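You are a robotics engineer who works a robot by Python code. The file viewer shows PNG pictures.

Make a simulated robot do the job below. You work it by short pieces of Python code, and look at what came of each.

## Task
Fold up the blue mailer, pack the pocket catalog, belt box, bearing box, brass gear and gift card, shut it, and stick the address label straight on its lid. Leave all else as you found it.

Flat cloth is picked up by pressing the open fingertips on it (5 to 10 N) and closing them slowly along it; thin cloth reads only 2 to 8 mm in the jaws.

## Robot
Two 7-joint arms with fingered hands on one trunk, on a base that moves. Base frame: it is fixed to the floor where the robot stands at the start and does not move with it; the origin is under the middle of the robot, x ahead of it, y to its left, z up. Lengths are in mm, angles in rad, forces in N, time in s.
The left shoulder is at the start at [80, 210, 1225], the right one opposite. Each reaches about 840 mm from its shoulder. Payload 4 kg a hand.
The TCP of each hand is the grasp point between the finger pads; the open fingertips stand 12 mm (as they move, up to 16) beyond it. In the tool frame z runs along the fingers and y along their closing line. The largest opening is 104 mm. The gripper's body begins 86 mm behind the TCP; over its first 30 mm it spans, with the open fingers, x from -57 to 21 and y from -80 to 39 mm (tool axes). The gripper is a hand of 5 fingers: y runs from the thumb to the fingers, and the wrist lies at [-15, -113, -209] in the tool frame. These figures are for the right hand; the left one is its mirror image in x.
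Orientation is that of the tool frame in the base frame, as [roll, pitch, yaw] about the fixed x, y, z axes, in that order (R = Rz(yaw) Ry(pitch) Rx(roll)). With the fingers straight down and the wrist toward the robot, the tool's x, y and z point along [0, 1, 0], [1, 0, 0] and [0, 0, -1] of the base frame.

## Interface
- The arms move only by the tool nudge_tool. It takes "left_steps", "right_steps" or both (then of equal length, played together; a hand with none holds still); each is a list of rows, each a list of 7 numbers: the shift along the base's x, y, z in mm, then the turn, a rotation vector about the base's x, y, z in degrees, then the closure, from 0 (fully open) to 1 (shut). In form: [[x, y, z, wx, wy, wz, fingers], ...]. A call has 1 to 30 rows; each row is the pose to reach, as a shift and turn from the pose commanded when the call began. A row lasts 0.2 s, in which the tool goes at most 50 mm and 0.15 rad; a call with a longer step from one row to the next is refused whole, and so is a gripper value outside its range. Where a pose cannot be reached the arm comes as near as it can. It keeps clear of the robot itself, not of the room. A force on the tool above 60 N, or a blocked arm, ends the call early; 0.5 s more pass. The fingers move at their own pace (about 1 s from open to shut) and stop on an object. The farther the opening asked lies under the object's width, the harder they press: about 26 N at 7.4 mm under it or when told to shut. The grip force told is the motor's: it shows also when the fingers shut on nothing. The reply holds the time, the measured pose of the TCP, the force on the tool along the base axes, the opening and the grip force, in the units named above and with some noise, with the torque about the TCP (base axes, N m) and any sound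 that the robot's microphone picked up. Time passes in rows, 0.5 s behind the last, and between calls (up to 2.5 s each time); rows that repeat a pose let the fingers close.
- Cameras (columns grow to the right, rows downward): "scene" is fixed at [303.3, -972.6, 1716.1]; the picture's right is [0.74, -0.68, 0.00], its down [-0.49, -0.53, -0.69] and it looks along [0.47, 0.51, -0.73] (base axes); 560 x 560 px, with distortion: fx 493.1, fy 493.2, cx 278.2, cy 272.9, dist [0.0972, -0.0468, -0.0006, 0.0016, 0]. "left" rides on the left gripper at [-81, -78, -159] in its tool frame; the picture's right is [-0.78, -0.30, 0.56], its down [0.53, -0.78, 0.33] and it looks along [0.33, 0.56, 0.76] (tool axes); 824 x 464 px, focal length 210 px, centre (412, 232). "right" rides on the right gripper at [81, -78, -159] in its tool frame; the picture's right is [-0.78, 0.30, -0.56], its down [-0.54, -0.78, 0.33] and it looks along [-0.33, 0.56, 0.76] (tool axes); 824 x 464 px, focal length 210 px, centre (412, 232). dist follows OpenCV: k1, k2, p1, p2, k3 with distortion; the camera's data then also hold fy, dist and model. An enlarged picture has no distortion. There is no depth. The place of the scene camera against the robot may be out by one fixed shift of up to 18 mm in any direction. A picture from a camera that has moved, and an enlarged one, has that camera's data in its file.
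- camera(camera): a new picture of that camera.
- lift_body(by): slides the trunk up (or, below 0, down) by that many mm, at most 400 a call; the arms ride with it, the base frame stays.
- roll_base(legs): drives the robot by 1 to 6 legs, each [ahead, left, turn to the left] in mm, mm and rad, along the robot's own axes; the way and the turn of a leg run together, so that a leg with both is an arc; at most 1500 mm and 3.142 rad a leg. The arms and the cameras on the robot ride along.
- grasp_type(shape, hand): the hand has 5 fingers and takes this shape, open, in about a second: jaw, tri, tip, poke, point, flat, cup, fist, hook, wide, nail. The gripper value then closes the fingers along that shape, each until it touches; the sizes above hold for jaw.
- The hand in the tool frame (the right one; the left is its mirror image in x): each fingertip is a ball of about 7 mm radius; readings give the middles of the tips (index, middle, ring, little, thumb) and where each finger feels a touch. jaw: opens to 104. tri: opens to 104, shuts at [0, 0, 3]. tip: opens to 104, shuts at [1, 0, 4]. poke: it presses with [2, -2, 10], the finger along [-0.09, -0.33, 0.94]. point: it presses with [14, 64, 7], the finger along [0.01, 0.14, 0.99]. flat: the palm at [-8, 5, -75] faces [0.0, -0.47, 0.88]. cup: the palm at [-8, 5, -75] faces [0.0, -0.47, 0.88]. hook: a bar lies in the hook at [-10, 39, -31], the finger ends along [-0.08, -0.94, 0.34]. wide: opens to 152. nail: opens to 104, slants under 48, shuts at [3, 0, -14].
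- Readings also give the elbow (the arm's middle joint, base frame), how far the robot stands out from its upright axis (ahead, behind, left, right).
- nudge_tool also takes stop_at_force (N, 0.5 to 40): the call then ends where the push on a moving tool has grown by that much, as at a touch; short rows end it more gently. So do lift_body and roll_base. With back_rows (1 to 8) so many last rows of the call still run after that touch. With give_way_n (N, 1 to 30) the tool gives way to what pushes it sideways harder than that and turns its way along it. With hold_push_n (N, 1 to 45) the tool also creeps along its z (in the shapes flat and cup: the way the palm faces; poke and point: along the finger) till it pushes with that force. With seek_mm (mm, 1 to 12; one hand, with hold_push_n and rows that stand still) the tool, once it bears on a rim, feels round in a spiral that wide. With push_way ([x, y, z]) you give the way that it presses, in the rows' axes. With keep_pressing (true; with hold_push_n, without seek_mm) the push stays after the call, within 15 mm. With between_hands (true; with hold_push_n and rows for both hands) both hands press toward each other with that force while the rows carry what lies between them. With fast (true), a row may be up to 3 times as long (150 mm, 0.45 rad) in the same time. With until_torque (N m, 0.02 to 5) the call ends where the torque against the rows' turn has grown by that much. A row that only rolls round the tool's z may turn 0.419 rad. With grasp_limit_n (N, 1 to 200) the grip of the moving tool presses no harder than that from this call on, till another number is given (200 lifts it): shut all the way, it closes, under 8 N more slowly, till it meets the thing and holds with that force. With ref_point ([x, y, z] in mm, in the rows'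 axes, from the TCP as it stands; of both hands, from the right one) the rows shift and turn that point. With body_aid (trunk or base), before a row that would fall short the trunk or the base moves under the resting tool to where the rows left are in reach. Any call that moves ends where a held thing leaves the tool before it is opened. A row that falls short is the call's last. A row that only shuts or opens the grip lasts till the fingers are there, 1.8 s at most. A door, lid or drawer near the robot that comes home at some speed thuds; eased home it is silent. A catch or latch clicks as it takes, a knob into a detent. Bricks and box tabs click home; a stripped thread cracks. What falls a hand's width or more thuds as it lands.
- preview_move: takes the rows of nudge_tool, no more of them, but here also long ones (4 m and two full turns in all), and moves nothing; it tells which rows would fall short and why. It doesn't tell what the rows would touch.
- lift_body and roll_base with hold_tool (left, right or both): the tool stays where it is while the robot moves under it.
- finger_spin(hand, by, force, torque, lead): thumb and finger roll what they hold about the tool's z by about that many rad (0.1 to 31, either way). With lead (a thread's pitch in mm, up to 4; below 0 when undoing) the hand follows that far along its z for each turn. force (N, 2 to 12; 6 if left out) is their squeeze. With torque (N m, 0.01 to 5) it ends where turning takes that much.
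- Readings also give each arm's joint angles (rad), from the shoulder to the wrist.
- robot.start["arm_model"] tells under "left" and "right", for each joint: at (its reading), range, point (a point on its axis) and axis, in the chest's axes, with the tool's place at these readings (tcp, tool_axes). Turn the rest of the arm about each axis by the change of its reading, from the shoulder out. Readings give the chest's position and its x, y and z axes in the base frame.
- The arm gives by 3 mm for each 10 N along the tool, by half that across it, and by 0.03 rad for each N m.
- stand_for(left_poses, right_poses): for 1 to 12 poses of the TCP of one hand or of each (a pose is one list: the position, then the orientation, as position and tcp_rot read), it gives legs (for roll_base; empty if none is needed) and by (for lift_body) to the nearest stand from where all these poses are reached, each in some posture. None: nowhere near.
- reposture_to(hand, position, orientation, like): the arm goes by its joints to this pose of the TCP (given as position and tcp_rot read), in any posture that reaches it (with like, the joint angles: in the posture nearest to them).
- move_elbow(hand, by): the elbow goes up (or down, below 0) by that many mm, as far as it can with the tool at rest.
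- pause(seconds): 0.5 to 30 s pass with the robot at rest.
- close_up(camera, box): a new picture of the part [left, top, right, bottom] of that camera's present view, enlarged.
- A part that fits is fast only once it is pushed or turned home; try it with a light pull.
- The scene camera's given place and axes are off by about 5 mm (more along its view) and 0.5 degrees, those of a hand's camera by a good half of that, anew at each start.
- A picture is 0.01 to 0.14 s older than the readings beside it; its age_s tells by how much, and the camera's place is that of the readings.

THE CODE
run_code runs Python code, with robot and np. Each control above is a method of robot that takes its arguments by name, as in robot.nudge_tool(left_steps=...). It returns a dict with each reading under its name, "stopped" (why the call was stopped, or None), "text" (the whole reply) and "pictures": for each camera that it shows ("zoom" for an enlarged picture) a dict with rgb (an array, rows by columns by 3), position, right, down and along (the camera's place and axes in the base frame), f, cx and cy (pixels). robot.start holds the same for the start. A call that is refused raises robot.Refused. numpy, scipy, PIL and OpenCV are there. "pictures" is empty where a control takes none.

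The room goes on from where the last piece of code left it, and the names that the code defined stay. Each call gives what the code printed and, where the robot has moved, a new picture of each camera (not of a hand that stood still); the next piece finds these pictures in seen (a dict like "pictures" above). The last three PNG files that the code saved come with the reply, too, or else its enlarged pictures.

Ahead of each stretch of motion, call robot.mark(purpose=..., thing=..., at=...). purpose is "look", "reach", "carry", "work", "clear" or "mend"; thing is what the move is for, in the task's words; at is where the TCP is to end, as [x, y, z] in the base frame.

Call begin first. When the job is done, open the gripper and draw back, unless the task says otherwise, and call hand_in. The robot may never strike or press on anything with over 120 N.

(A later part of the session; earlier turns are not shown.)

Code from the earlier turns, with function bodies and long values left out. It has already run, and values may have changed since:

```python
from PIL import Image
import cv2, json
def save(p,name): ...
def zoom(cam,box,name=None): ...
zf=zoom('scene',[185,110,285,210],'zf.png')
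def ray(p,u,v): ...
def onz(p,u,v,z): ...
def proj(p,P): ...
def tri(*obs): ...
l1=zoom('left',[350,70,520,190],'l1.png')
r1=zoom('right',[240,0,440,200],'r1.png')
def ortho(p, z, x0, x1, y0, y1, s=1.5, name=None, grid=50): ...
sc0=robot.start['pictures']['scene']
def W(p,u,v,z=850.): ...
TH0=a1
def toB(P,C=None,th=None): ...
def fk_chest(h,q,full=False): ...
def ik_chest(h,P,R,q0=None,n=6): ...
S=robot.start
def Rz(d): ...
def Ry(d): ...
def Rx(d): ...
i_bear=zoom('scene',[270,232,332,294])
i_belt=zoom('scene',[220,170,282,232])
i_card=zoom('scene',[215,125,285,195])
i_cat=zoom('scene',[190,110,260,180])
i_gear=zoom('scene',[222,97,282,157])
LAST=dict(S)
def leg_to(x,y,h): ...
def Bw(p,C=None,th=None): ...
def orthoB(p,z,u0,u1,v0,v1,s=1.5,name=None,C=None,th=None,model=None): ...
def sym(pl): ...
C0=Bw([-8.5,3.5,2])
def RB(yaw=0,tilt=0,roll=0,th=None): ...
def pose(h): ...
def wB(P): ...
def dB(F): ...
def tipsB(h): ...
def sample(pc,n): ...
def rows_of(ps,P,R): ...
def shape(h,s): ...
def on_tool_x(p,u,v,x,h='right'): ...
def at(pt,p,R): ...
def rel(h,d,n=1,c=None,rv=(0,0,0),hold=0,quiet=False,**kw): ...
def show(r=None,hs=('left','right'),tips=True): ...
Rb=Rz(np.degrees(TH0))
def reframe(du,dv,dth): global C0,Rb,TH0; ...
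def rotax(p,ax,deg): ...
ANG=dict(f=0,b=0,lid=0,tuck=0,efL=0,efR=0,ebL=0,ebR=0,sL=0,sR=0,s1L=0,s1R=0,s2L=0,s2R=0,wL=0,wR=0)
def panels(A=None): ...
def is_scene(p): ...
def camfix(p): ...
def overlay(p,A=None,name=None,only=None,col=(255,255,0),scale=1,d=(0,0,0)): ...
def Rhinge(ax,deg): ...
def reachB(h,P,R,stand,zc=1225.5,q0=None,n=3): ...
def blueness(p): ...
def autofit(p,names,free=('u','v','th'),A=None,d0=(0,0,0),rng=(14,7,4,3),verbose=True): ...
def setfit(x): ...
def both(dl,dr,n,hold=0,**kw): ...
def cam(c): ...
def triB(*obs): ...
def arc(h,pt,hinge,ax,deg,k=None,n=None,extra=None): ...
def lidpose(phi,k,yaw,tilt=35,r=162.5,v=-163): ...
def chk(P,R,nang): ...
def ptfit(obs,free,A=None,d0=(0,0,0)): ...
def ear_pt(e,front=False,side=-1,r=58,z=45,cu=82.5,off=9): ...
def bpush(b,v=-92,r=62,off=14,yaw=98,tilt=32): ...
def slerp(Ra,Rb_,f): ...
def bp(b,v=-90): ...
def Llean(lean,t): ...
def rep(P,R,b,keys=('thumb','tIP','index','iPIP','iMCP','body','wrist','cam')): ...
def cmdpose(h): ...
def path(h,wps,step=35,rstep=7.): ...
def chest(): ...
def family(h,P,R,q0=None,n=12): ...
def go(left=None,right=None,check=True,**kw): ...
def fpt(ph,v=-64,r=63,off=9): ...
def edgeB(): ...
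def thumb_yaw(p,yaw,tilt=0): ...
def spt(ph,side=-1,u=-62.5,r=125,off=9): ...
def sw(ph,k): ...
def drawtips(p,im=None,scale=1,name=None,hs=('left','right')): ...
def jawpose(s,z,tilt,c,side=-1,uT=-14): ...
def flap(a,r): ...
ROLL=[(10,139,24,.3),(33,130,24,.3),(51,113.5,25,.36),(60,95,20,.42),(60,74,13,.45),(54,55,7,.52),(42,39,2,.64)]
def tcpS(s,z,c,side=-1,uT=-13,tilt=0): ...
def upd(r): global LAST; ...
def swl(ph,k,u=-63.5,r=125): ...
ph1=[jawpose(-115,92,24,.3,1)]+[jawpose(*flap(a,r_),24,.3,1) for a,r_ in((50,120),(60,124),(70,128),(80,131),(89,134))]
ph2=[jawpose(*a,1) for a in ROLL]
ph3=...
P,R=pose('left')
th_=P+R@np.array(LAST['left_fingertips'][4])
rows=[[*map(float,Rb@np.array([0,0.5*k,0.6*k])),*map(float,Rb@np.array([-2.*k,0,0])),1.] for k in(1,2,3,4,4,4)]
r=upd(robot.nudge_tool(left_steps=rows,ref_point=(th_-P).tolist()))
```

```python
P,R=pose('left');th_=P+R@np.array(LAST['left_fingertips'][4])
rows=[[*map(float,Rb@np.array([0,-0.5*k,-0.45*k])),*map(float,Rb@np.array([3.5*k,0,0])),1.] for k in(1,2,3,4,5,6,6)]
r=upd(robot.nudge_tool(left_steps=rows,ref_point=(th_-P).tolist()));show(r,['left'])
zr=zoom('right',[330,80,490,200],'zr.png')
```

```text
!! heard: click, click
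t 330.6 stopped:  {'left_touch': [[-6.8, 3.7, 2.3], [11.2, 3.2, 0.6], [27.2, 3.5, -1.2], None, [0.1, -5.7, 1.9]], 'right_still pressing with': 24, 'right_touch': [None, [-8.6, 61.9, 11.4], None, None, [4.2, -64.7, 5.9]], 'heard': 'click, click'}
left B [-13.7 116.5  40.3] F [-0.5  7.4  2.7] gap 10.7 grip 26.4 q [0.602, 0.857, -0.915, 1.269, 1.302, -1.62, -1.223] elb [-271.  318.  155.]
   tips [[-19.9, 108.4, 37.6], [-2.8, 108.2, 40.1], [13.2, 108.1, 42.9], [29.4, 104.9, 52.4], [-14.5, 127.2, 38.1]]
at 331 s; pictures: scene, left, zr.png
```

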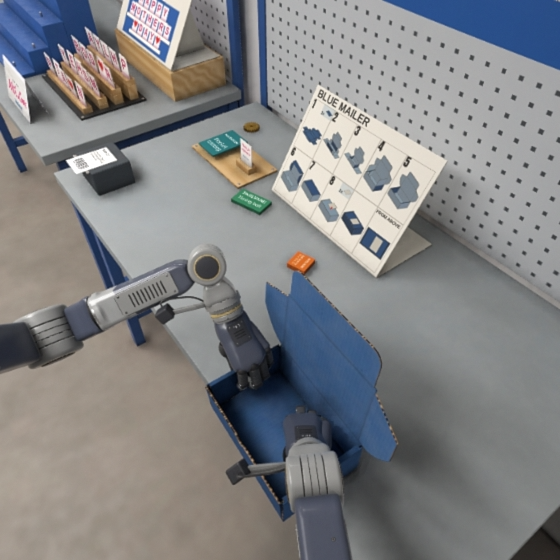

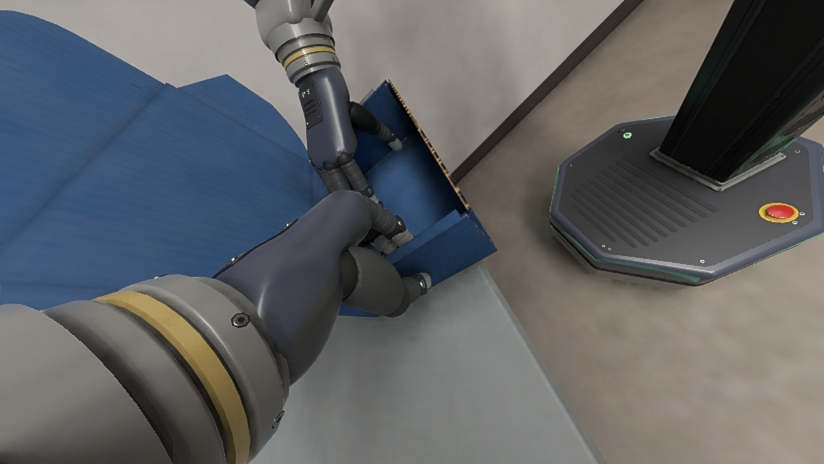

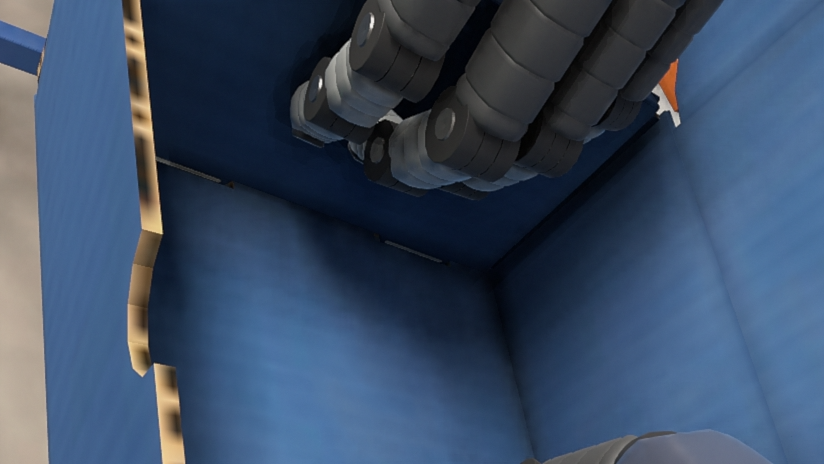

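```python
ANG.update(sL=90,s1L=90,s2L=90,efL=90,ebL=90)
robot.mark(purpose='clear',thing='blue mailer',at=Bw([-60,-170,170]).tolist())
r=go(right=[(Bw([-5,-48,60]),None,0.1),(Bw([-8,-52,115]),None,0.1),(Bw([-70,-190,170]),RB(40,0),0.1)],step=35,tips=False)
robot.mark(purpose='carry',thing='blue mailer',at=Bw([66,119,40]).tolist())
r=rel('left',[78,4,0.5],n=5,rv=(0,0,2.3),hold=1)
robot.mark(purpose='clear',thing='blue mailer',at=Bw([20,190,170]).tolist())
r=rel('left',[0,0,1],n=2,c=0.72)
P,R=pose('left')
r=go(left=[(P+[0,0,70],None,.72),(Bw([10,200,175]),RB(-60,0),.5)],step=35,tips=False)
zs=zoom('scene',[220,230,480,490])
x0=autofit(zs,['lid','tuck','wR','wL','front','sR','sL'],free=('u','v','th','b','lid','f'),d0=(82,3,2),rng=(16,8,5,3))
overlay(zs,dict(b=x0[3],lid=x0[4],f=x0[5]),name='o1.png',scale=1.6,d=x0[:3]);save(zs,'o2.png')
```

```text
!! heard: click, click
t 334.9 stopped:  {'left_touch': [[-6.8, 5.4, 2.4], [9.6, 5.8, 1.1], [27.3, 3.8, -2.3], [42.0, 3.8, -13.4], [-1.2, -3.5, 2.7]], 'heard': 'click, click'}
right B [ -72.9 -193.3  164.9] F [ 0.6  0.5 -0.5] gap 92.1 grip 0.1 q [1.185, 1.564, -1.532, 2.075, 1.424, -0.995, 0.284] elb [-311. -532.  363.]
t 336.3 stopped:  {'left_touch': [[-6.0, 5.9, 3.1], [9.7, 4.7, 0.8], [28.1, 4.1, -2.5], [42.3, 3.3, -13.2], [-0.5, -3.8, 1.9]]}
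left B [ 64.9 116.   39.9] F [-1.6  0.2  2.1] gap 7.9 grip 26.0 q [0.401, 1.038, -0.848, 0.855, 1.36, -1.534, -1.356] elb [-217.  293.  206.]
   tips [[58.5, 105.2, 37.0], [75.6, 105.8, 38.8], [92.6, 108.3, 41.9], [106.8, 108.4, 52.2], [63.1, 125.8, 38.2]]
t 338.3 stopped:  {}
left B [ 64.3 117.1  40. ] F [-0.   0.2  0.2] gap 30.3 grip 0.0 q [0.407, 1.035, -0.848, 0.862, 1.356, -1.532, -1.354] elb [-219.  293.  206.]
   tips [[58.9, 96.1, 37.9], [75.7, 96.0, 36.2], [92.0, 96.2, 40.2], [108.8, 94.6, 51.4], [63.2, 138.7, 36.7]]
t 340.0 stopped:  {}
left B [  9.  200.4 175.4] F [0.2 0.6 0.5] gap 51.4 grip 0.1 q [0.764, 1.061, -0.778, 1.447, 1.307, -1.686, -0.688] elb [-272.  366.  209.]
{'u': np.float64(90.02), 'v': np.float64(-0.96), 'th': np.float64(5.55), 'b': np.float64(89.36), 'lid': np.float64(-2.74), 'f': np.float64(84.71)} n 271 rms 0.24 bias 0.44
at 340 s; pictures: scene, right, left, o1.png, o2.png
```

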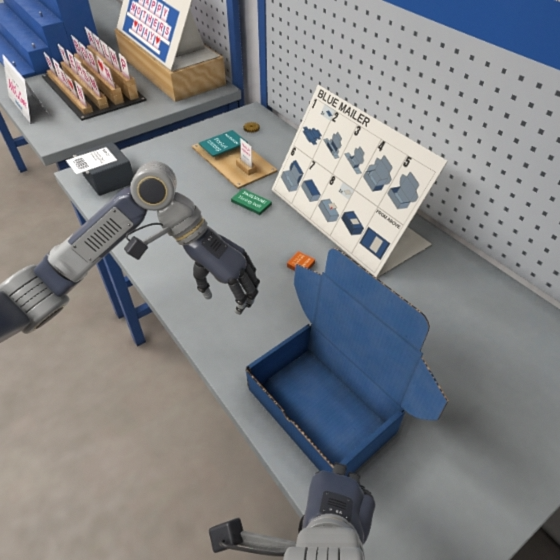

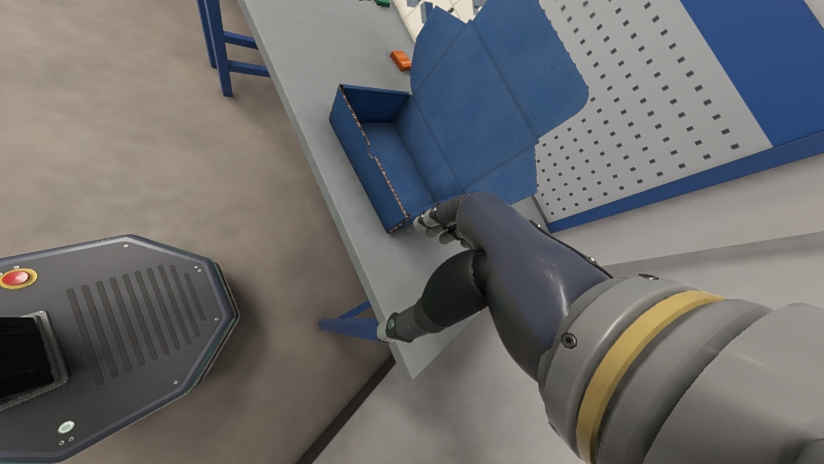

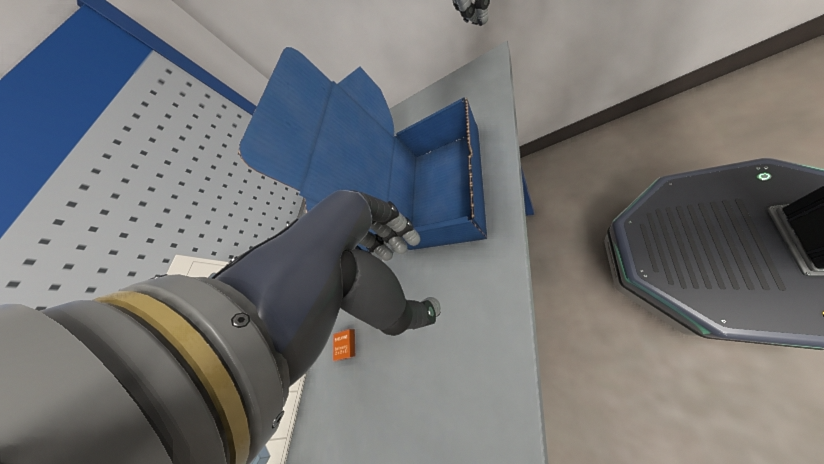

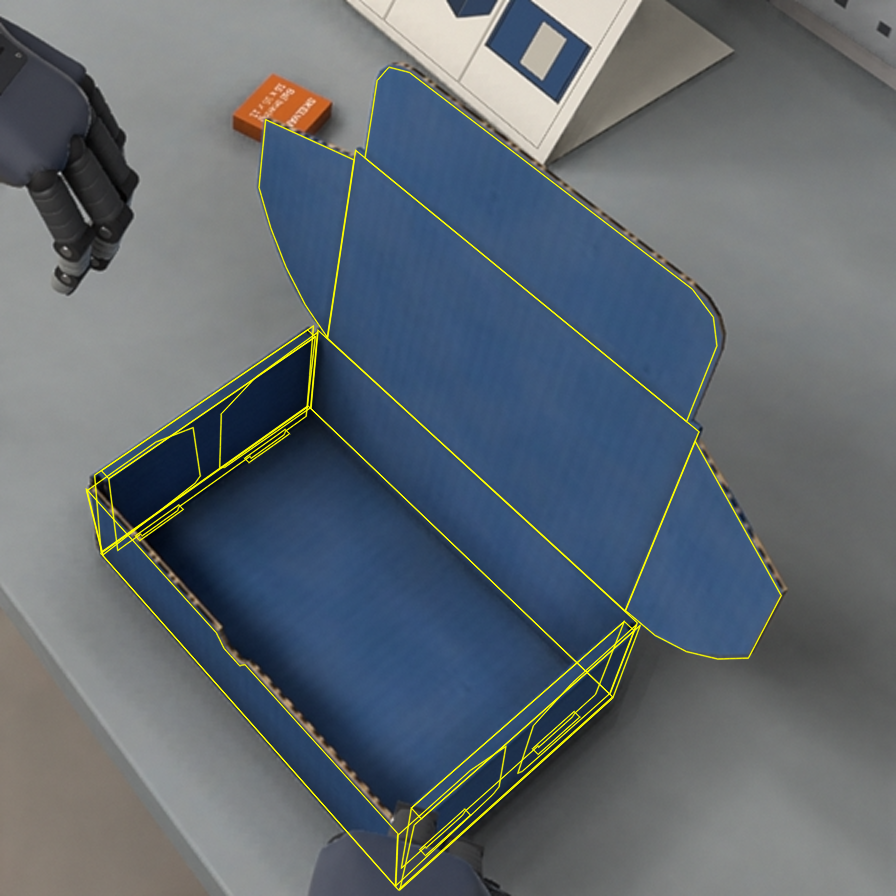

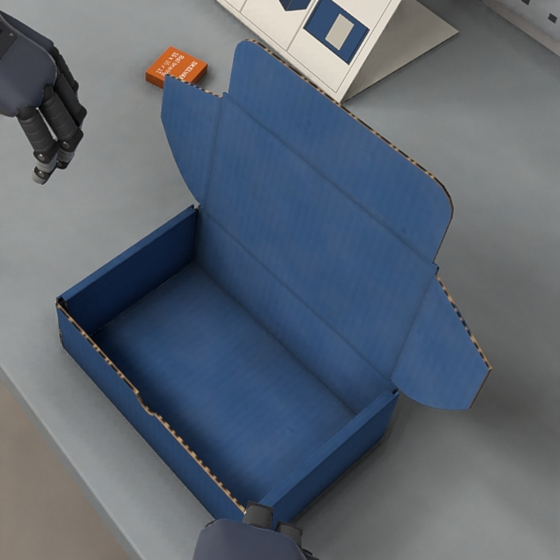

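```python
k=1.6
D=ptfit([(zs,93/k,478/k,'front',-156,119),(zs,102/k,552/k,'base',-79,121),(zs,241/k,660/k,'front',-156,-11),(zs,612/k,697/k,'base',79,-121),(zs,311/k,407/k,'base',79,114),(zs,699/k,431/k,'lid',307,-111),(zs,357/k,151/k,'lid',307,111)],['u','v','th','f','lid'],d0=x0[:3])
setfit(x0[:3]);ANG.update(b=89.4,lid=-2.7,f=88);print(C0,np.degrees(TH0),edgeB())
im=np.hstack([np.asarray(i_bear['rgb']),np.asarray(i_belt['rgb'])]).astype(np.uint8);Image.fromarray(im).save('o1.png')
```

```text
{'u': 89.9, 'v': 0.2, 'th': 5.1, 'f': 86.9, 'lid': -3.2} err mm [2.8 1.9 2.8 1.1 4.  0.9 1.7]
[ 667.31 -682.29  853.  ] -3.1482102629716247 [[-132.9  126.3    0. ]
 [-137.5   60.7    0. ]
 [-144.8 -105.5    0. ]
 [-150.7 -197.1    0. ]]
at 340 s; pictures: o1.png
```

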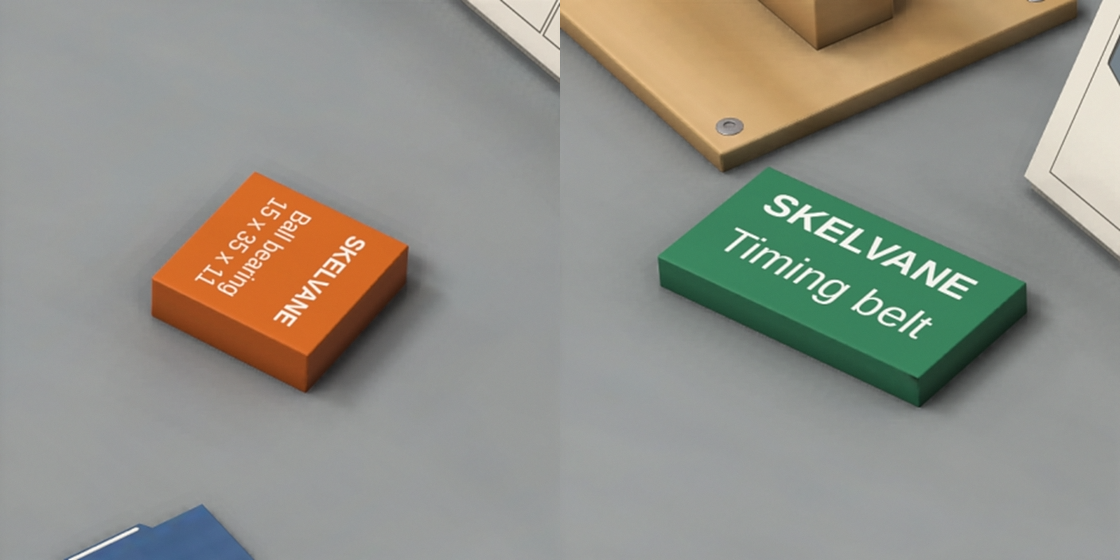

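```python
ZTAB=850.3
def Wz(p,u,v,z): return onz(camfix(p),u,v,z)
def height(p,bot,top,z0=ZTAB):
    B=Wz(p,*bot,z0);o,d=ray(camfix(p),*top);t=((B-o)[:2]@d[:2])/(d[:2]@d[:2]);return (o+t*d)[2]
def rect(p,px,z,name):
    Q=np.array([Wz(p,*q,z) for q in px]);c=Q.mean(0);e1=(Q[1]-Q[0]+Q[2]-Q[3])/2;e2=(Q[3]-Q[0]+Q[2]-Q[1])/2
    print(name,'c',c.round(1),'e1 len/ang',np.linalg.norm(e1).round(1),np.degrees(np.arctan2(e1[1],e1[0])).round(1),'e2',np.linalg.norm(e2).round(1),np.degrees(np.arctan2(e2[1],e2[0])).round(1));return Q
zb_=height(i_bear,(306,391),(308,355));print('bearing top',zb_)
Qbear=rect(i_bear,[(308,355),(409,246),(255,172),(153,279)],zb_,'bearing')
zt_=height(i_belt,(359,406),(359,378));print('belt top',zt_)
Qbelt=rect(i_belt,[(359,378),(467,283),(210,167),(98,258)],zt_,'belt')
zp=height(i_card,(186,506),(186,492));print('plate top',zp)
zblk=height(i_card,(267,399),(266,354),zp);print('block top',zblk)
Qblk=rect(i_card,[(266,354),(334,324),(233,243),(166,273)],zblk,'block')
zc=height(i_card,(291,338),(291,176),zblk);print('card top',zc, Wz(i_card,291,176,zc),Wz(i_card,205,108,zc))
zg=height(i_gear,(277,333),(277,306));print('gear top',zg,Wz(i_gear,274,269,zg),np.linalg.norm(Wz(i_gear,198,270,zg)-Wz(i_gear,352,270,zg)))
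for zz in(870,873,876): Qcat=rect(i_cat,[(183,361),(460,251),(340,159),(67,262)],zz,'catalog')
print(tri((camfix(zf),158,255),(l1,254,324),(r1,300,80)),height(i_cat,(184,374),(183,361),867))
zl=zoom('left',[700,120,824,400],'o1.png');zs2=zoom('scene',[0,0,280,280],'o2.png')
```

```text
bearing top 864.2450358402967
bearing c [ 911.3 -382.3  864.2] e1 len/ang 50.1 12.3 e2 49.8 102.4
belt top 861.1492782980736
belt c [ 978.9 -116.4  861.1] e1 len/ang 55.9 12.2 e2 100.2 102.0
plate top 856.4702834359737
block top 876.2279511158151
block c [1071.    13.6  876.2] e1 len/ang 31.0 -3.9 e2 65.7 84.4
card top 944.3197144152894 [1067.79  -18.09  944.32] [1073.9    36.91  944.32]
gear top 860.893305234991 [1231.52  178.18  860.89] 54.4970227324979
catalog c [1093.8  153.2  870. ] e1 len/ang 127.4 -5.8 e2 85.7 84.3
catalog c [1091.   149.2  873. ] e1 len/ang 126.9 -5.8 e2 85.4 84.3
catalog c [1088.2  145.3  876. ] e1 len/ang 126.5 -5.8 e2 85.1 84.3
(array([1015.83,   98.53,  878.8 ]), [3.2, 4.0, 4.5]) 872.723163925675
at 340 s; pictures: o1.png, o2.png
```

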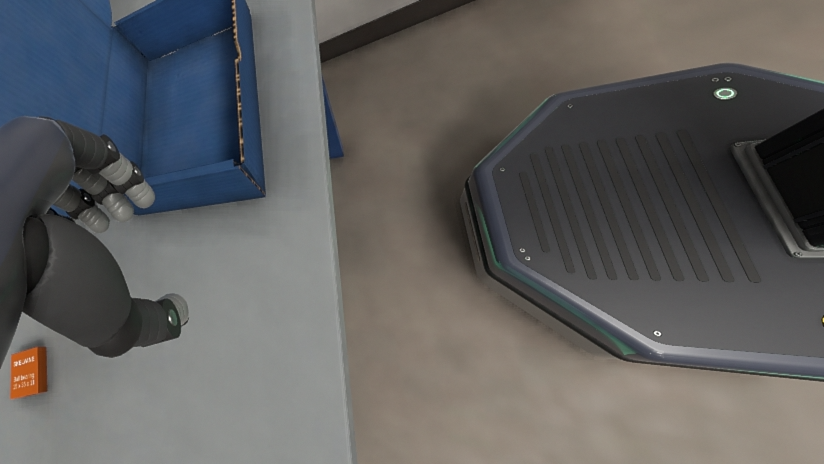

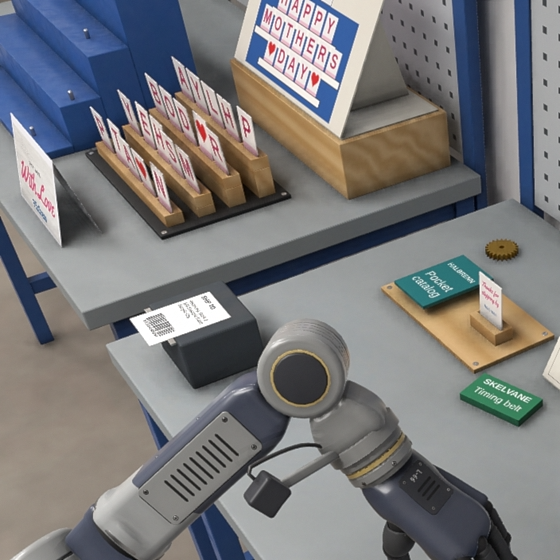

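```python
pl,pr=cam('left'),cam('right');x,y,h=LAST['robot x, y, heading']
def toR(X): d=np.array(X)-[x,y,0];return (Rz(-np.degrees(h))@d).round(0)
G,e=tri((pl,764,176),(pr,67,427));print('green button',toR(G),e);zb=G[2]
for nm,p,u,v in[('col plate',zl,733,145),('col plate',zl,790,253),('col',zl,757,147),('col',zl,797,235),('front',zl,468,180),('front',zl,490,268),('corner',zl,630,358),('cornerR',zl,560,93),('cornerR',zl,735,66)]: print(nm,toR(onz(p,u,v,zb)))
print('leg foot',onz(pr,228,95,0),onz(camfix(sc0),137,345,0))
# neighbour table front right corner
print('neighbour',[Wz(zs2,88,305,z).round(0) for z in(850,900,950)],[Wz(zs2,481,178,z).round(0) for z in(850,900,950)],'our corner',Wz(zs2,107,343,850).round(0),Wz(zs2,513,199,850).round(0))
lp0=S['pictures']['left'];Image.fromarray(cv2.resize(np.asarray(lp0['rgb']).astype(np.uint8)[130:370,260:500],None,fx=3,fy=3,interpolation=cv2.INTER_CUBIC)).save('o1.png')
```

```text
green button [ -62. -174.  274.] [4.0, 4.0]
col plate [-49. -82. 274.]
col plate [-48.  88. 274.]
col [-68. -74. 274.]
col [-60.  63. 274.]
front [263. -66. 274.]
front [263. 112. 274.]
corner [131. 247. 274.]
cornerR [ 102. -227.  274.]
cornerR [ -89. -219.  274.]
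leg foot [714.55 321.4    0.  ] [681.39 322.62   0.  ]
neighbour [array([668., 493., 850.]), array([647., 409., 900.]), array([625., 325., 950.])] [array([1371.,  399.,  850.]), array([1309.,  320.,  900.]), array([1247.,  242.,  950.])] our corner [645. 380. 850.] [1363.  302.  850.]
at 340 s; pictures: o1.png
```

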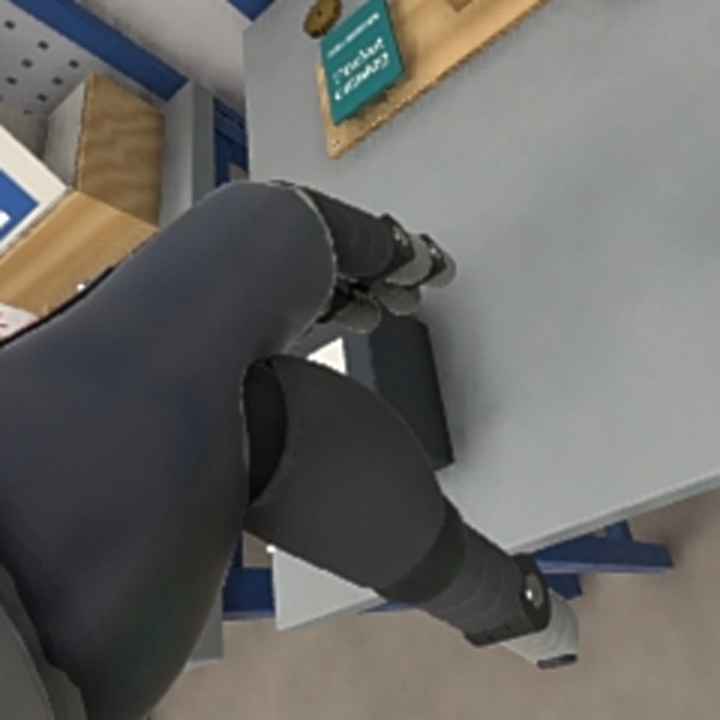

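```python
HT=np.radians(-6.2)
def legs_via(pts):
    out=[];sv=LAST['robot x, y, heading']
    for p in pts: out.append(leg_to(*p));LAST['robot x, y, heading']=list(p)
    LAST['robot x, y, heading']=sv;return out
def RW_(yaw,tilt=0,roll=0): return RB(yaw,tilt,roll,th=0.)
robot.mark(purpose='reach',thing='pocket catalog and belt box',at=[1085,150,871])
r=upd(robot.roll_base(legs=legs_via([(130,-230,HT),(418,15,HT)])));print(r['stopped'],r['robot x, y, heading'],r['left_position'],r['right_position'])
```

```text
None [419.6, 9.0, -0.114] [969.6, 166.1, 1026.0] [826.2, -209.7, 1015.0]
at 345 s; pictures: scene, right, left
```

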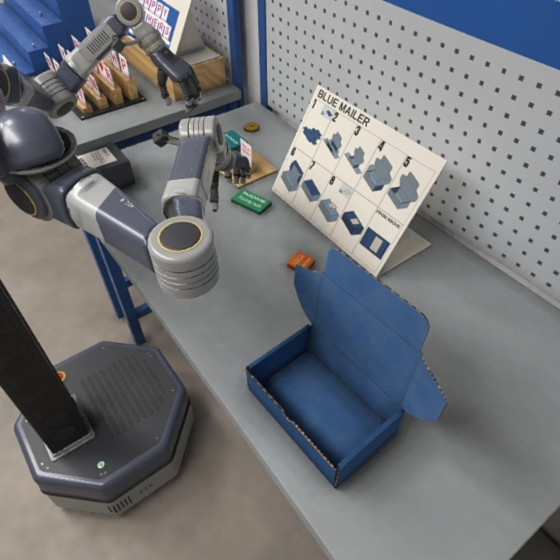

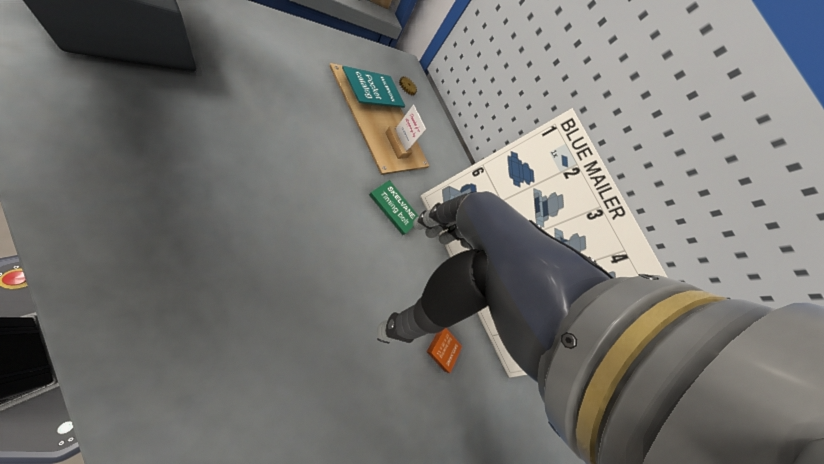

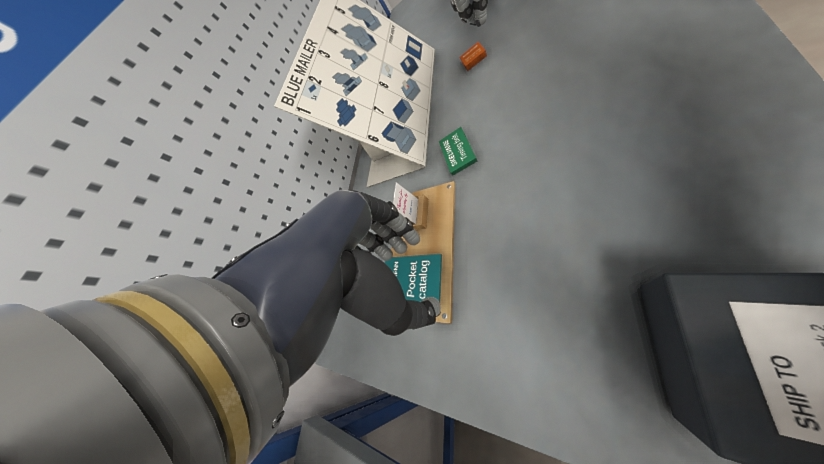

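```python
import inspect
pl=cam('left'); pr=cam('right'); ps=cam('scene')
save(pl,'pl') if False else None
```

```text
at 345 s; pictures: none, as the robot has not moved
```

```python
save(pl,'pl.png');save(pr,'pr.png');save(ps,'ps.png')
print(LAST['robot x, y, heading'])
show(None)
```

```text
[419.6, 9.0, -0.114]
left B [255.2 863.7 175. ] F [ 0.4 -0.8  0.6] gap 51.5 grip 0.0 q [0.763, 1.061, -0.778, 1.447, 1.307, -1.688, -0.691] elb [ -12. 1056.  210.]
   tips [[263.0, 831.2, 171.2], [278.9, 838.5, 170.7], [295.4, 844.5, 174.5], [307.9, 848.7, 186.8], [241.6, 895.0, 171.9]]
right B [132.7 480.6 164. ] F [ 0.5 -0.5  0. ] gap 92.1 grip 0.1 q [1.183, 1.566, -1.531, 2.073, 1.428, -0.997, 0.283] elb [-140.  168.  363.]
   tips [[173.4, 515.1, 159.7], [183.4, 502.5, 158.7], [193.3, 488.4, 162.1], [200.1, 474.1, 179.5], [87.6, 450.3, 162.1]]
at 345 s; pictures: pl.png, pr.png, ps.png
```

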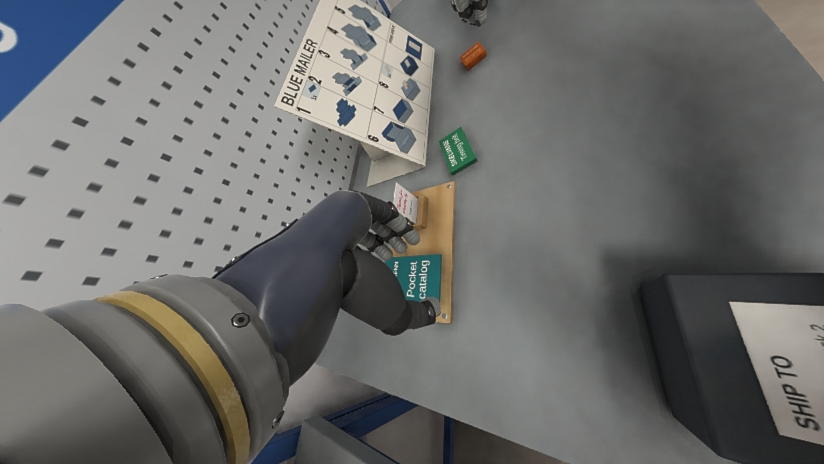

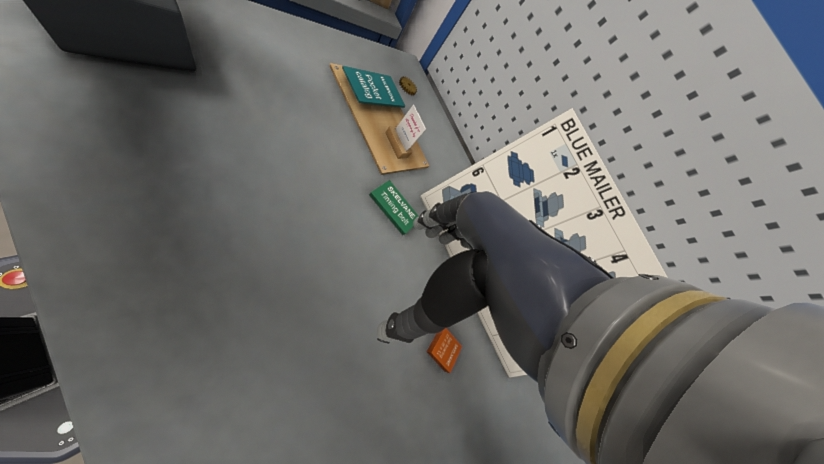

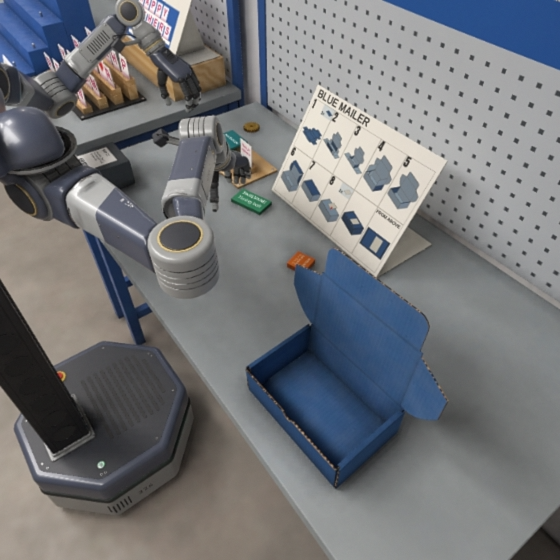

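```python
zl=zoom('left',[350,180,510,340],'zl.png')
zr=zoom('right',[320,50,450,180],'zr.png')
zr2=zoom('right',[355,165,440,250],'zr2.png')
print(zl['rgb'].shape,zr['rgb'].shape)
```

```text
(464, 824, 3) (464, 824, 3)
at 345 s; pictures: zl.png, zr.png, zr2.png
```

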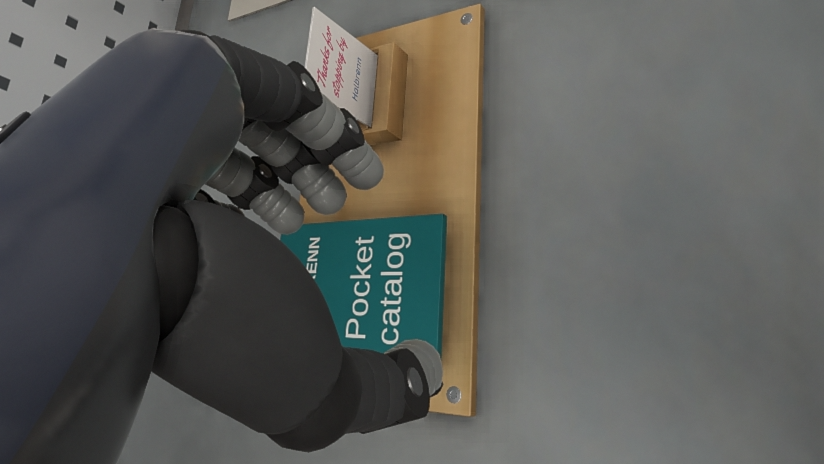

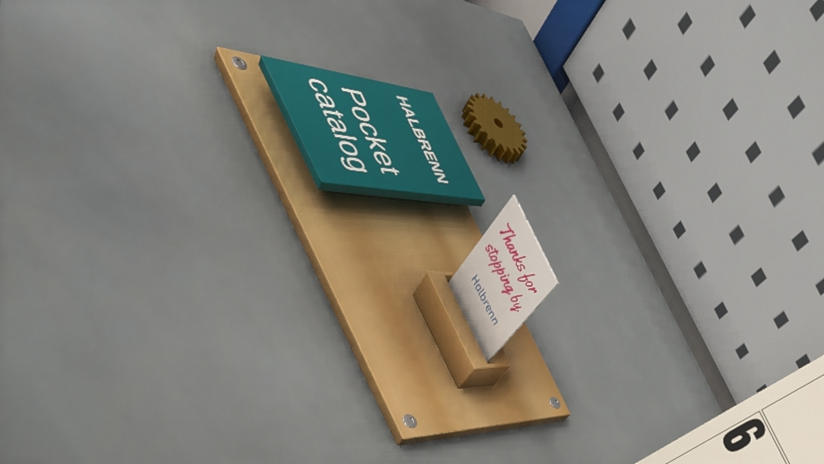

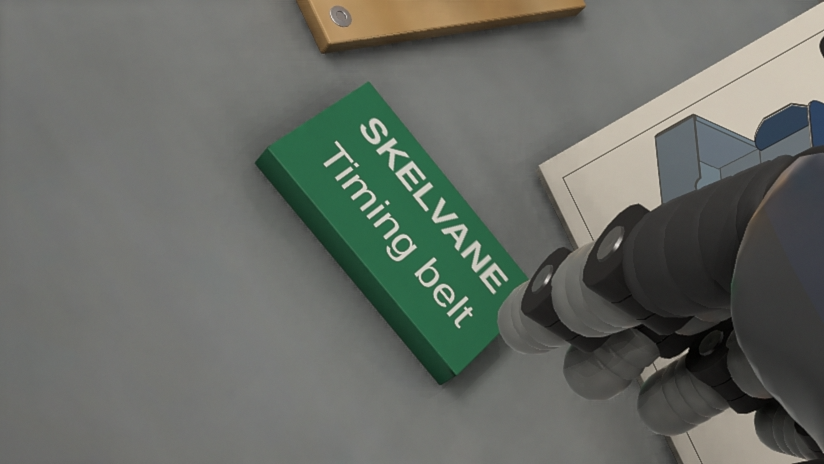

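```python
zl2=zoom('left',[425,115,495,185],'zl2.png')
# catalog top corners in zr
for z in (871,873,875):
    Q=np.array([onz(zr,*q,z) for q in [(262,56),(431,92),(484,200),(322,183)]]);print(z,Q.round(1).tolist(),np.linalg.norm(Q-np.roll(Q,1,0),axis=1).round(1))
print('cat near right',tri((zr,322,183),(zl,444,214)))
print('plate near right',tri((zr,401,438),(zl,480,5)))
print('plate near left',tri((zr,218,47),(zl,472,415)))
print('screw r',tri((zr,410,421),(zl,466,19)))
print('screw l',tri((zr,240,63),(zl,454,395)))
print('card top right',tri((zr,558,284),(zl,313,7)))
print('card bottom right',tri((zr,489,360),(zl,377,54)))
for z in (861,):
    Q=np.array([onz(zr2,*q,z) for q in [(267,148),(368,82),(529,279),(456,375)]]);print(z,Q.round(1).tolist(),np.linalg.norm(Q-np.roll(Q,1,0),axis=1).round(1))
print('gear',onz(zr,498,123,861))
```

```text
871 [[1038.1, 189.9, 871.0], [1163.4, 176.2, 871.0], [1152.3, 89.9, 871.0], [1027.1, 103.9, 871.0]] [ 86.7 126.   87.  125.9]
873 [[1036.0, 187.5, 873.0], [1160.5, 173.8, 873.0], [1149.4, 88.1, 873.0], [1025.1, 102.0, 873.0]] [ 86.2 125.2  86.4 125.1]
875 [[1034.0, 185.1, 875.0], [1157.6, 171.5, 875.0], [1146.6, 86.4, 875.0], [1023.1, 100.2, 875.0]] [ 85.6 124.3  85.8 124.3]
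cat near right (array([1017.63,   99.35,  875.3 ]), [3.9, 3.9])
plate near right (array([988.32, -48.63, 857.62]), [2.4, 2.4])
plate near left (array([1017.12,  207.06,  858.69]), [5.0, 5.0])
screw r (array([999.17, -40.99, 858.65]), [2.8, 2.8])
screw l (array([1026.45,  197.18,  858.65]), [4.4, 4.4])
card top right (array([1065.61,  -26.65,  942.37]), [2.3, 2.3])
card bottom right (array([1060.9 ,  -25.65,  876.88]), [3.6, 3.6])
861 [[941.9, -79.7, 861.0], [995.5, -69.0, 861.0], [1014.2, -160.3, 861.0], [961.4, -177.5, 861.0]] [99.7 54.7 93.2 55.6]
gear [1231.39  165.15  861.  ]
at 345 s; pictures: zl2.png
```

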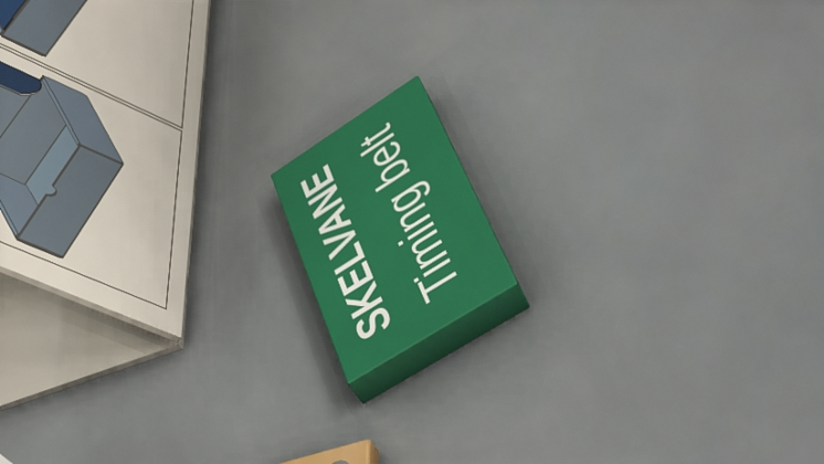

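```python
for z in (861,863):
    Q=np.array([onz(zl2,*q,z) for q in [(519,282),(348,382),(271,175),(418,76)]]);print(z,Q.round(1).tolist(),np.linalg.norm(Q-np.roll(Q,1,0),axis=1).round(1),Q.mean(0))
print('belt bottom', onz(zl2,529,306,850.3),onz(zl2,363,403,850.3), onz(zr2,255,163,850.3),onz(zr2,442,384,850.3))
for a,b in zip([(519,282),(348,382),(418,76),(529,306)],[(267,148),(368,82),(456,375),(255,163)]): print(tri((zl2,*a),(zr2,*b)))
print('cat', onz(zl,444,214,873),onz(zl,302,224,873), 'plate',onz(zl,480,5,856.5),onz(zl,472,415,856.5),onz(zr,401,438,856.5),onz(zr,218,47,856.5))
print(np.array(pl['position']),np.array(pr['position']))
zs=zoom('scene',[205,110,290,225],'zs.png')
```

```text
861 [[935.4, -79.5, 861.0], [989.3, -68.4, 861.0], [1009.8, -165.1, 861.0], [956.3, -176.2, 861.0]] [98.9 55.  98.9 54.6] [ 972.69 -122.3   861.  ]
863 [[935.0, -77.7, 863.0], [988.5, -66.7, 863.0], [1008.9, -162.8, 863.0], [955.7, -173.8, 863.0]] [98.3 54.7 98.2 54.3] [ 972.03 -120.25  863.  ]
belt bottom [936.   -79.04 850.3 ] [989.18 -67.61 850.3 ] [941.9  -79.86 850.3 ] [ 962.17 -177.62  850.3 ]
(array([937.49, -79.83, 862.85]), [2.7, 2.7])
(array([991.23, -69.22, 862.36]), [2.5, 2.5])
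(array([ 957.9 , -176.85,  862.22]), [2.1, 2.1])
(array([938.09, -79.78, 851.61]), [2.6, 2.6])
cat [1014.63  100.54  873.  ] [1121.73   88.61  873.  ] plate [986.37 -47.73 856.5 ] [1013.    208.81  856.5 ] [992.26 -48.39 856.5 ] [1025.29  210.32  856.5 ]
[ 865.8  209.8 1184.9] [ 720.5 -180.2 1175.8]
at 345 s; pictures: zs.png
```

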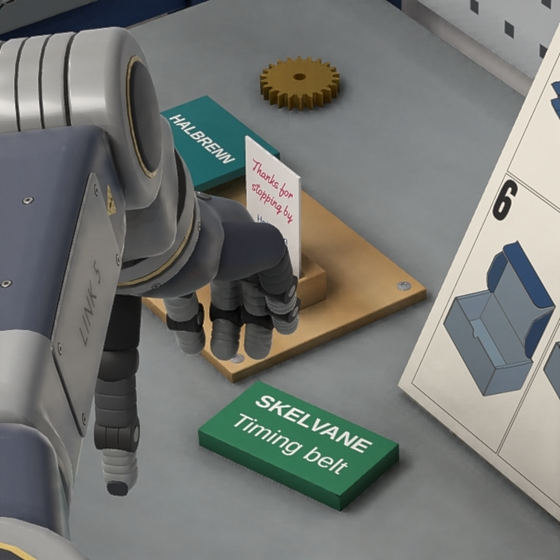

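```python
CAT=np.array([1086,137,873.]);BELT=np.array([976,-123,861.])
for roll in (0,8,-8,15,-15):
    R=RW_(-96.3,0,roll);print(roll,R[:,2].round(2))
    go(left=[(CAT+[-15,5,70],R,0.),(CAT+[0,0,-1],R,0.)],preview=True)
R=RW_(12)
go(right=[(BELT+[0,0,70],R,0.2),(BELT+[0,0,0],R,0.2)],preview=True)
def tipsW(h): return np.array([Bw(p) for p in tipsB(h)])
print(tipsW('right').round(1))
print(proj(camfix(zs),tipsW('right')).round(0))
```

```text
0 [ 0.  0. -1.]
preview n=6: left hand would fall short: row 6 (row 6: joint 4 at its end (1 is at the shoulder); short by 13.0 mm and 0.0 rad; the last pose is in reach with the trunk moved by -50.0 mm; with body_aid the robot looks for a place from which the rows are in reach)
8 [ 0.14 -0.02 -0.99]
preview n=7: every row is in reach
-8 [-0.14  0.02 -0.99]
preview n=7: left hand would fall short: row 5, 6, 7 (row 5: joint 4 at its end (1 is at the shoulder); short by 11.0 mm and 0.035 rad; no clear posture reaches the last pose from here; it does with the base 100.0 mm ahead and 0.0 to the left; it does with the tool turned by [0.332, -0.401, -0.052] rad about the base axes; with body_aid the robot looks for a place from which the rows are in reach)
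15 [ 0.26 -0.03 -0.97]
preview n=7: every row is in reach
-15 [-0.26  0.03 -0.97]
preview n=7: left hand would fall short: row 5, 6, 7 (row 5: joint 4 at its end (1 is at the shoulder); short by 27.0 mm and 0.087 rad; no clear posture reaches the last pose from here; it does with the base 100.0 mm ahead and 0.0 to the left and the trunk moved by -150.0; it does with the tool turned by [-0.052, -0.524, 0.0] rad about the base axes; with body_aid the robot looks for a place from which the rows are in reach)
preview n=8: every row is in reach
[[ 868.7 -177.5 1010.7]
 [ 878.1 -190.6 1009.7]
 [ 887.1 -205.3 1013.1]
 [ 893.2 -219.9 1030.5]
 [ 779.5 -237.5 1013.1]]
[[195. 346.]
 [228. 352.]
 [261. 352.]
 [289. 330.]
 [125. 480.]]
at 345 s; pictures: scene
```

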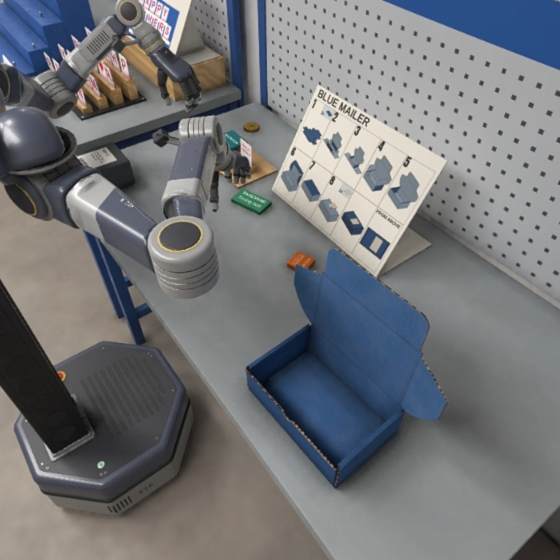

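```python
for z in (861,863,865):
    Q=np.array([onz(camfix(zs),*q,z) for q in [(199,429),(262,380),(398,443),(342,492)]]);print(z,Q.round(1).tolist(),np.linalg.norm(Q-np.roll(Q,1,0),axis=1).round(1),Q.mean(0))
print(tri((camfix(zs),199,429),(zl2,519,282),(zr2,267,148)))
print(tri((camfix(zs),342,492),(zl2,418,76),(zr2,456,375)))
print('cat far left',tri((camfix(zs),207,97),(zr,431,92)),'far right',tri((camfix(zs),279,150),(zr,484,200)))
print('plate',tri((camfix(zs),234,374),(zl,480,5),(zr,401,438)))
print('gear',tri((camfix(zs),300,76),(zr,498,123)))
print('card',tri((camfix(zs),300,170),(zl,313,7),(zr,558,284)),tri((camfix(zs),246,135),(zr,514,195)))
```

```text
861 [[942.2, -72.8, 861.0], [997.7, -62.0, 861.0], [1016.5, -158.4, 861.0], [965.0, -169.4, 861.0]] [99.3 56.5 98.2 52.6] [ 980.35 -115.67  861.  ]
863 [[940.7, -74.9, 863.0], [996.0, -64.1, 863.0], [1014.8, -160.3, 863.0], [963.5, -171.3, 863.0]] [99.1 56.3 98.  52.5] [ 978.75 -117.66  863.  ]
865 [[939.2, -77.0, 865.0], [994.4, -66.3, 865.0], [1013.1, -162.2, 865.0], [961.9, -173.1, 865.0]] [98.8 56.2 97.8 52.4] [ 977.16 -119.64  865.  ]
(array([937.36, -78.99, 864.89]), [1.8, 3.3, 2.6])
(array([ 958.14, -175.61,  864.91]), [3.1, 3.5, 1.9])
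cat far left (array([1135.69,  154.5 ,  892.05]), [2.0, 2.0]) far right (array([1128.94,   75.81,  890.83]), [3.1, 3.1])
plate (array([988.05, -47.83, 859.81]), [2.0, 3.1, 2.4])
gear (array([1212.56,  153.47,  875.77]), [3.2, 3.2])
card (array([1063.99,  -24.3 ,  947.28]), [5.9, 4.4, 4.4]) (array([1061.2 ,   20.62,  955.08]), [2.3, 2.3])
at 345 s; pictures: none, as the robot has not moved
```

```python
RC=RW_(-96.3,0,10);RBt=RW_(12)
robot.mark(purpose='reach',thing='pocket catalog and belt box',at=[1086,137,872])
r=go(left=[(CAT+[-8,0,48],RC,0.)],right=[(BELT+[0,0,50],RBt,0.2)],step=30,tips=False)
print(tipsW('left').round(1),tipsW('right').round(1))
```

```text
t 347.3 stopped:  {}
left B [365.4 840.4  71. ] F [ 0.  -0.2 -0.3] gap 98.2 grip 0.1 q [0.438, 1.162, -0.792, 0.682, 1.358, -1.487, -1.592] elb [ 53. 994. 240.]
right B [275.4 577.5  59.1] F [0.4 0.  0.3] gap 83.2 grip 0.0 q [0.546, 1.346, -1.695, 1.539, 0.855, -0.981, 0.883] elb [ 16. 276. 308.]
[[1067.    80.1  917.8]
 [1083.    76.8  920.4]
 [1099.6   74.9  927. ]
 [1110.8   75.8  948.5]
 [1085.1  195.5  920. ]] [[1021.1 -105.1  905.7]
 [1023.6 -121.5  906. ]
 [1028.9 -138.   908.7]
 [1029.6 -152.4  926. ]
 [ 925.4 -131.1  907. ]]
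at 347 s; pictures: scene, right, left
```

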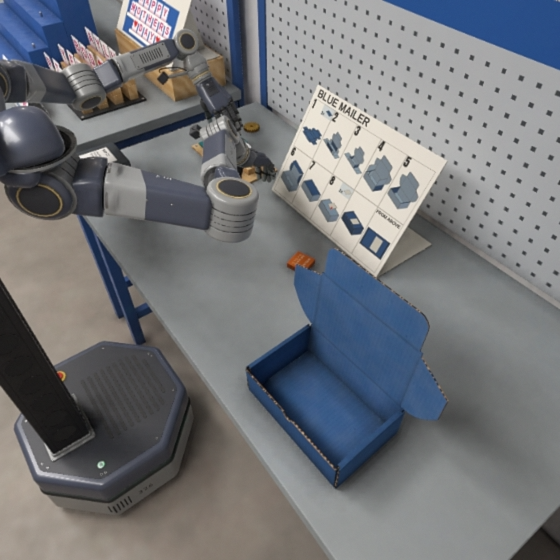

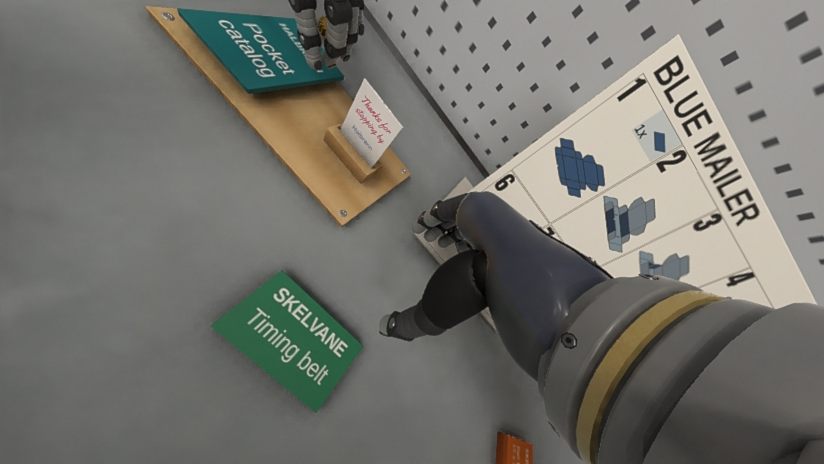

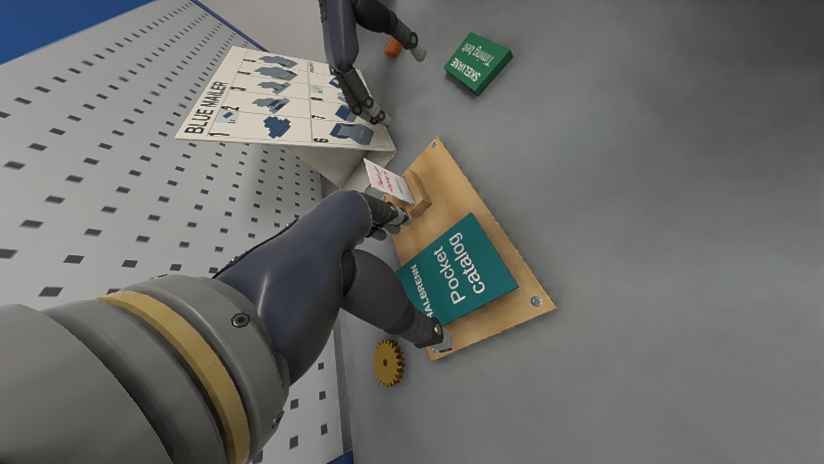

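```python
zl3=zoom('left',[370,195,570,375],'zl3.png');zr3=zoom('right',[200,255,410,420],'zr3.png');zr4=zoom('right',[140,0,420,230],'zr4.png')
```

```text
at 347 s; pictures: zl3.png, zr3.png, zr4.png
```

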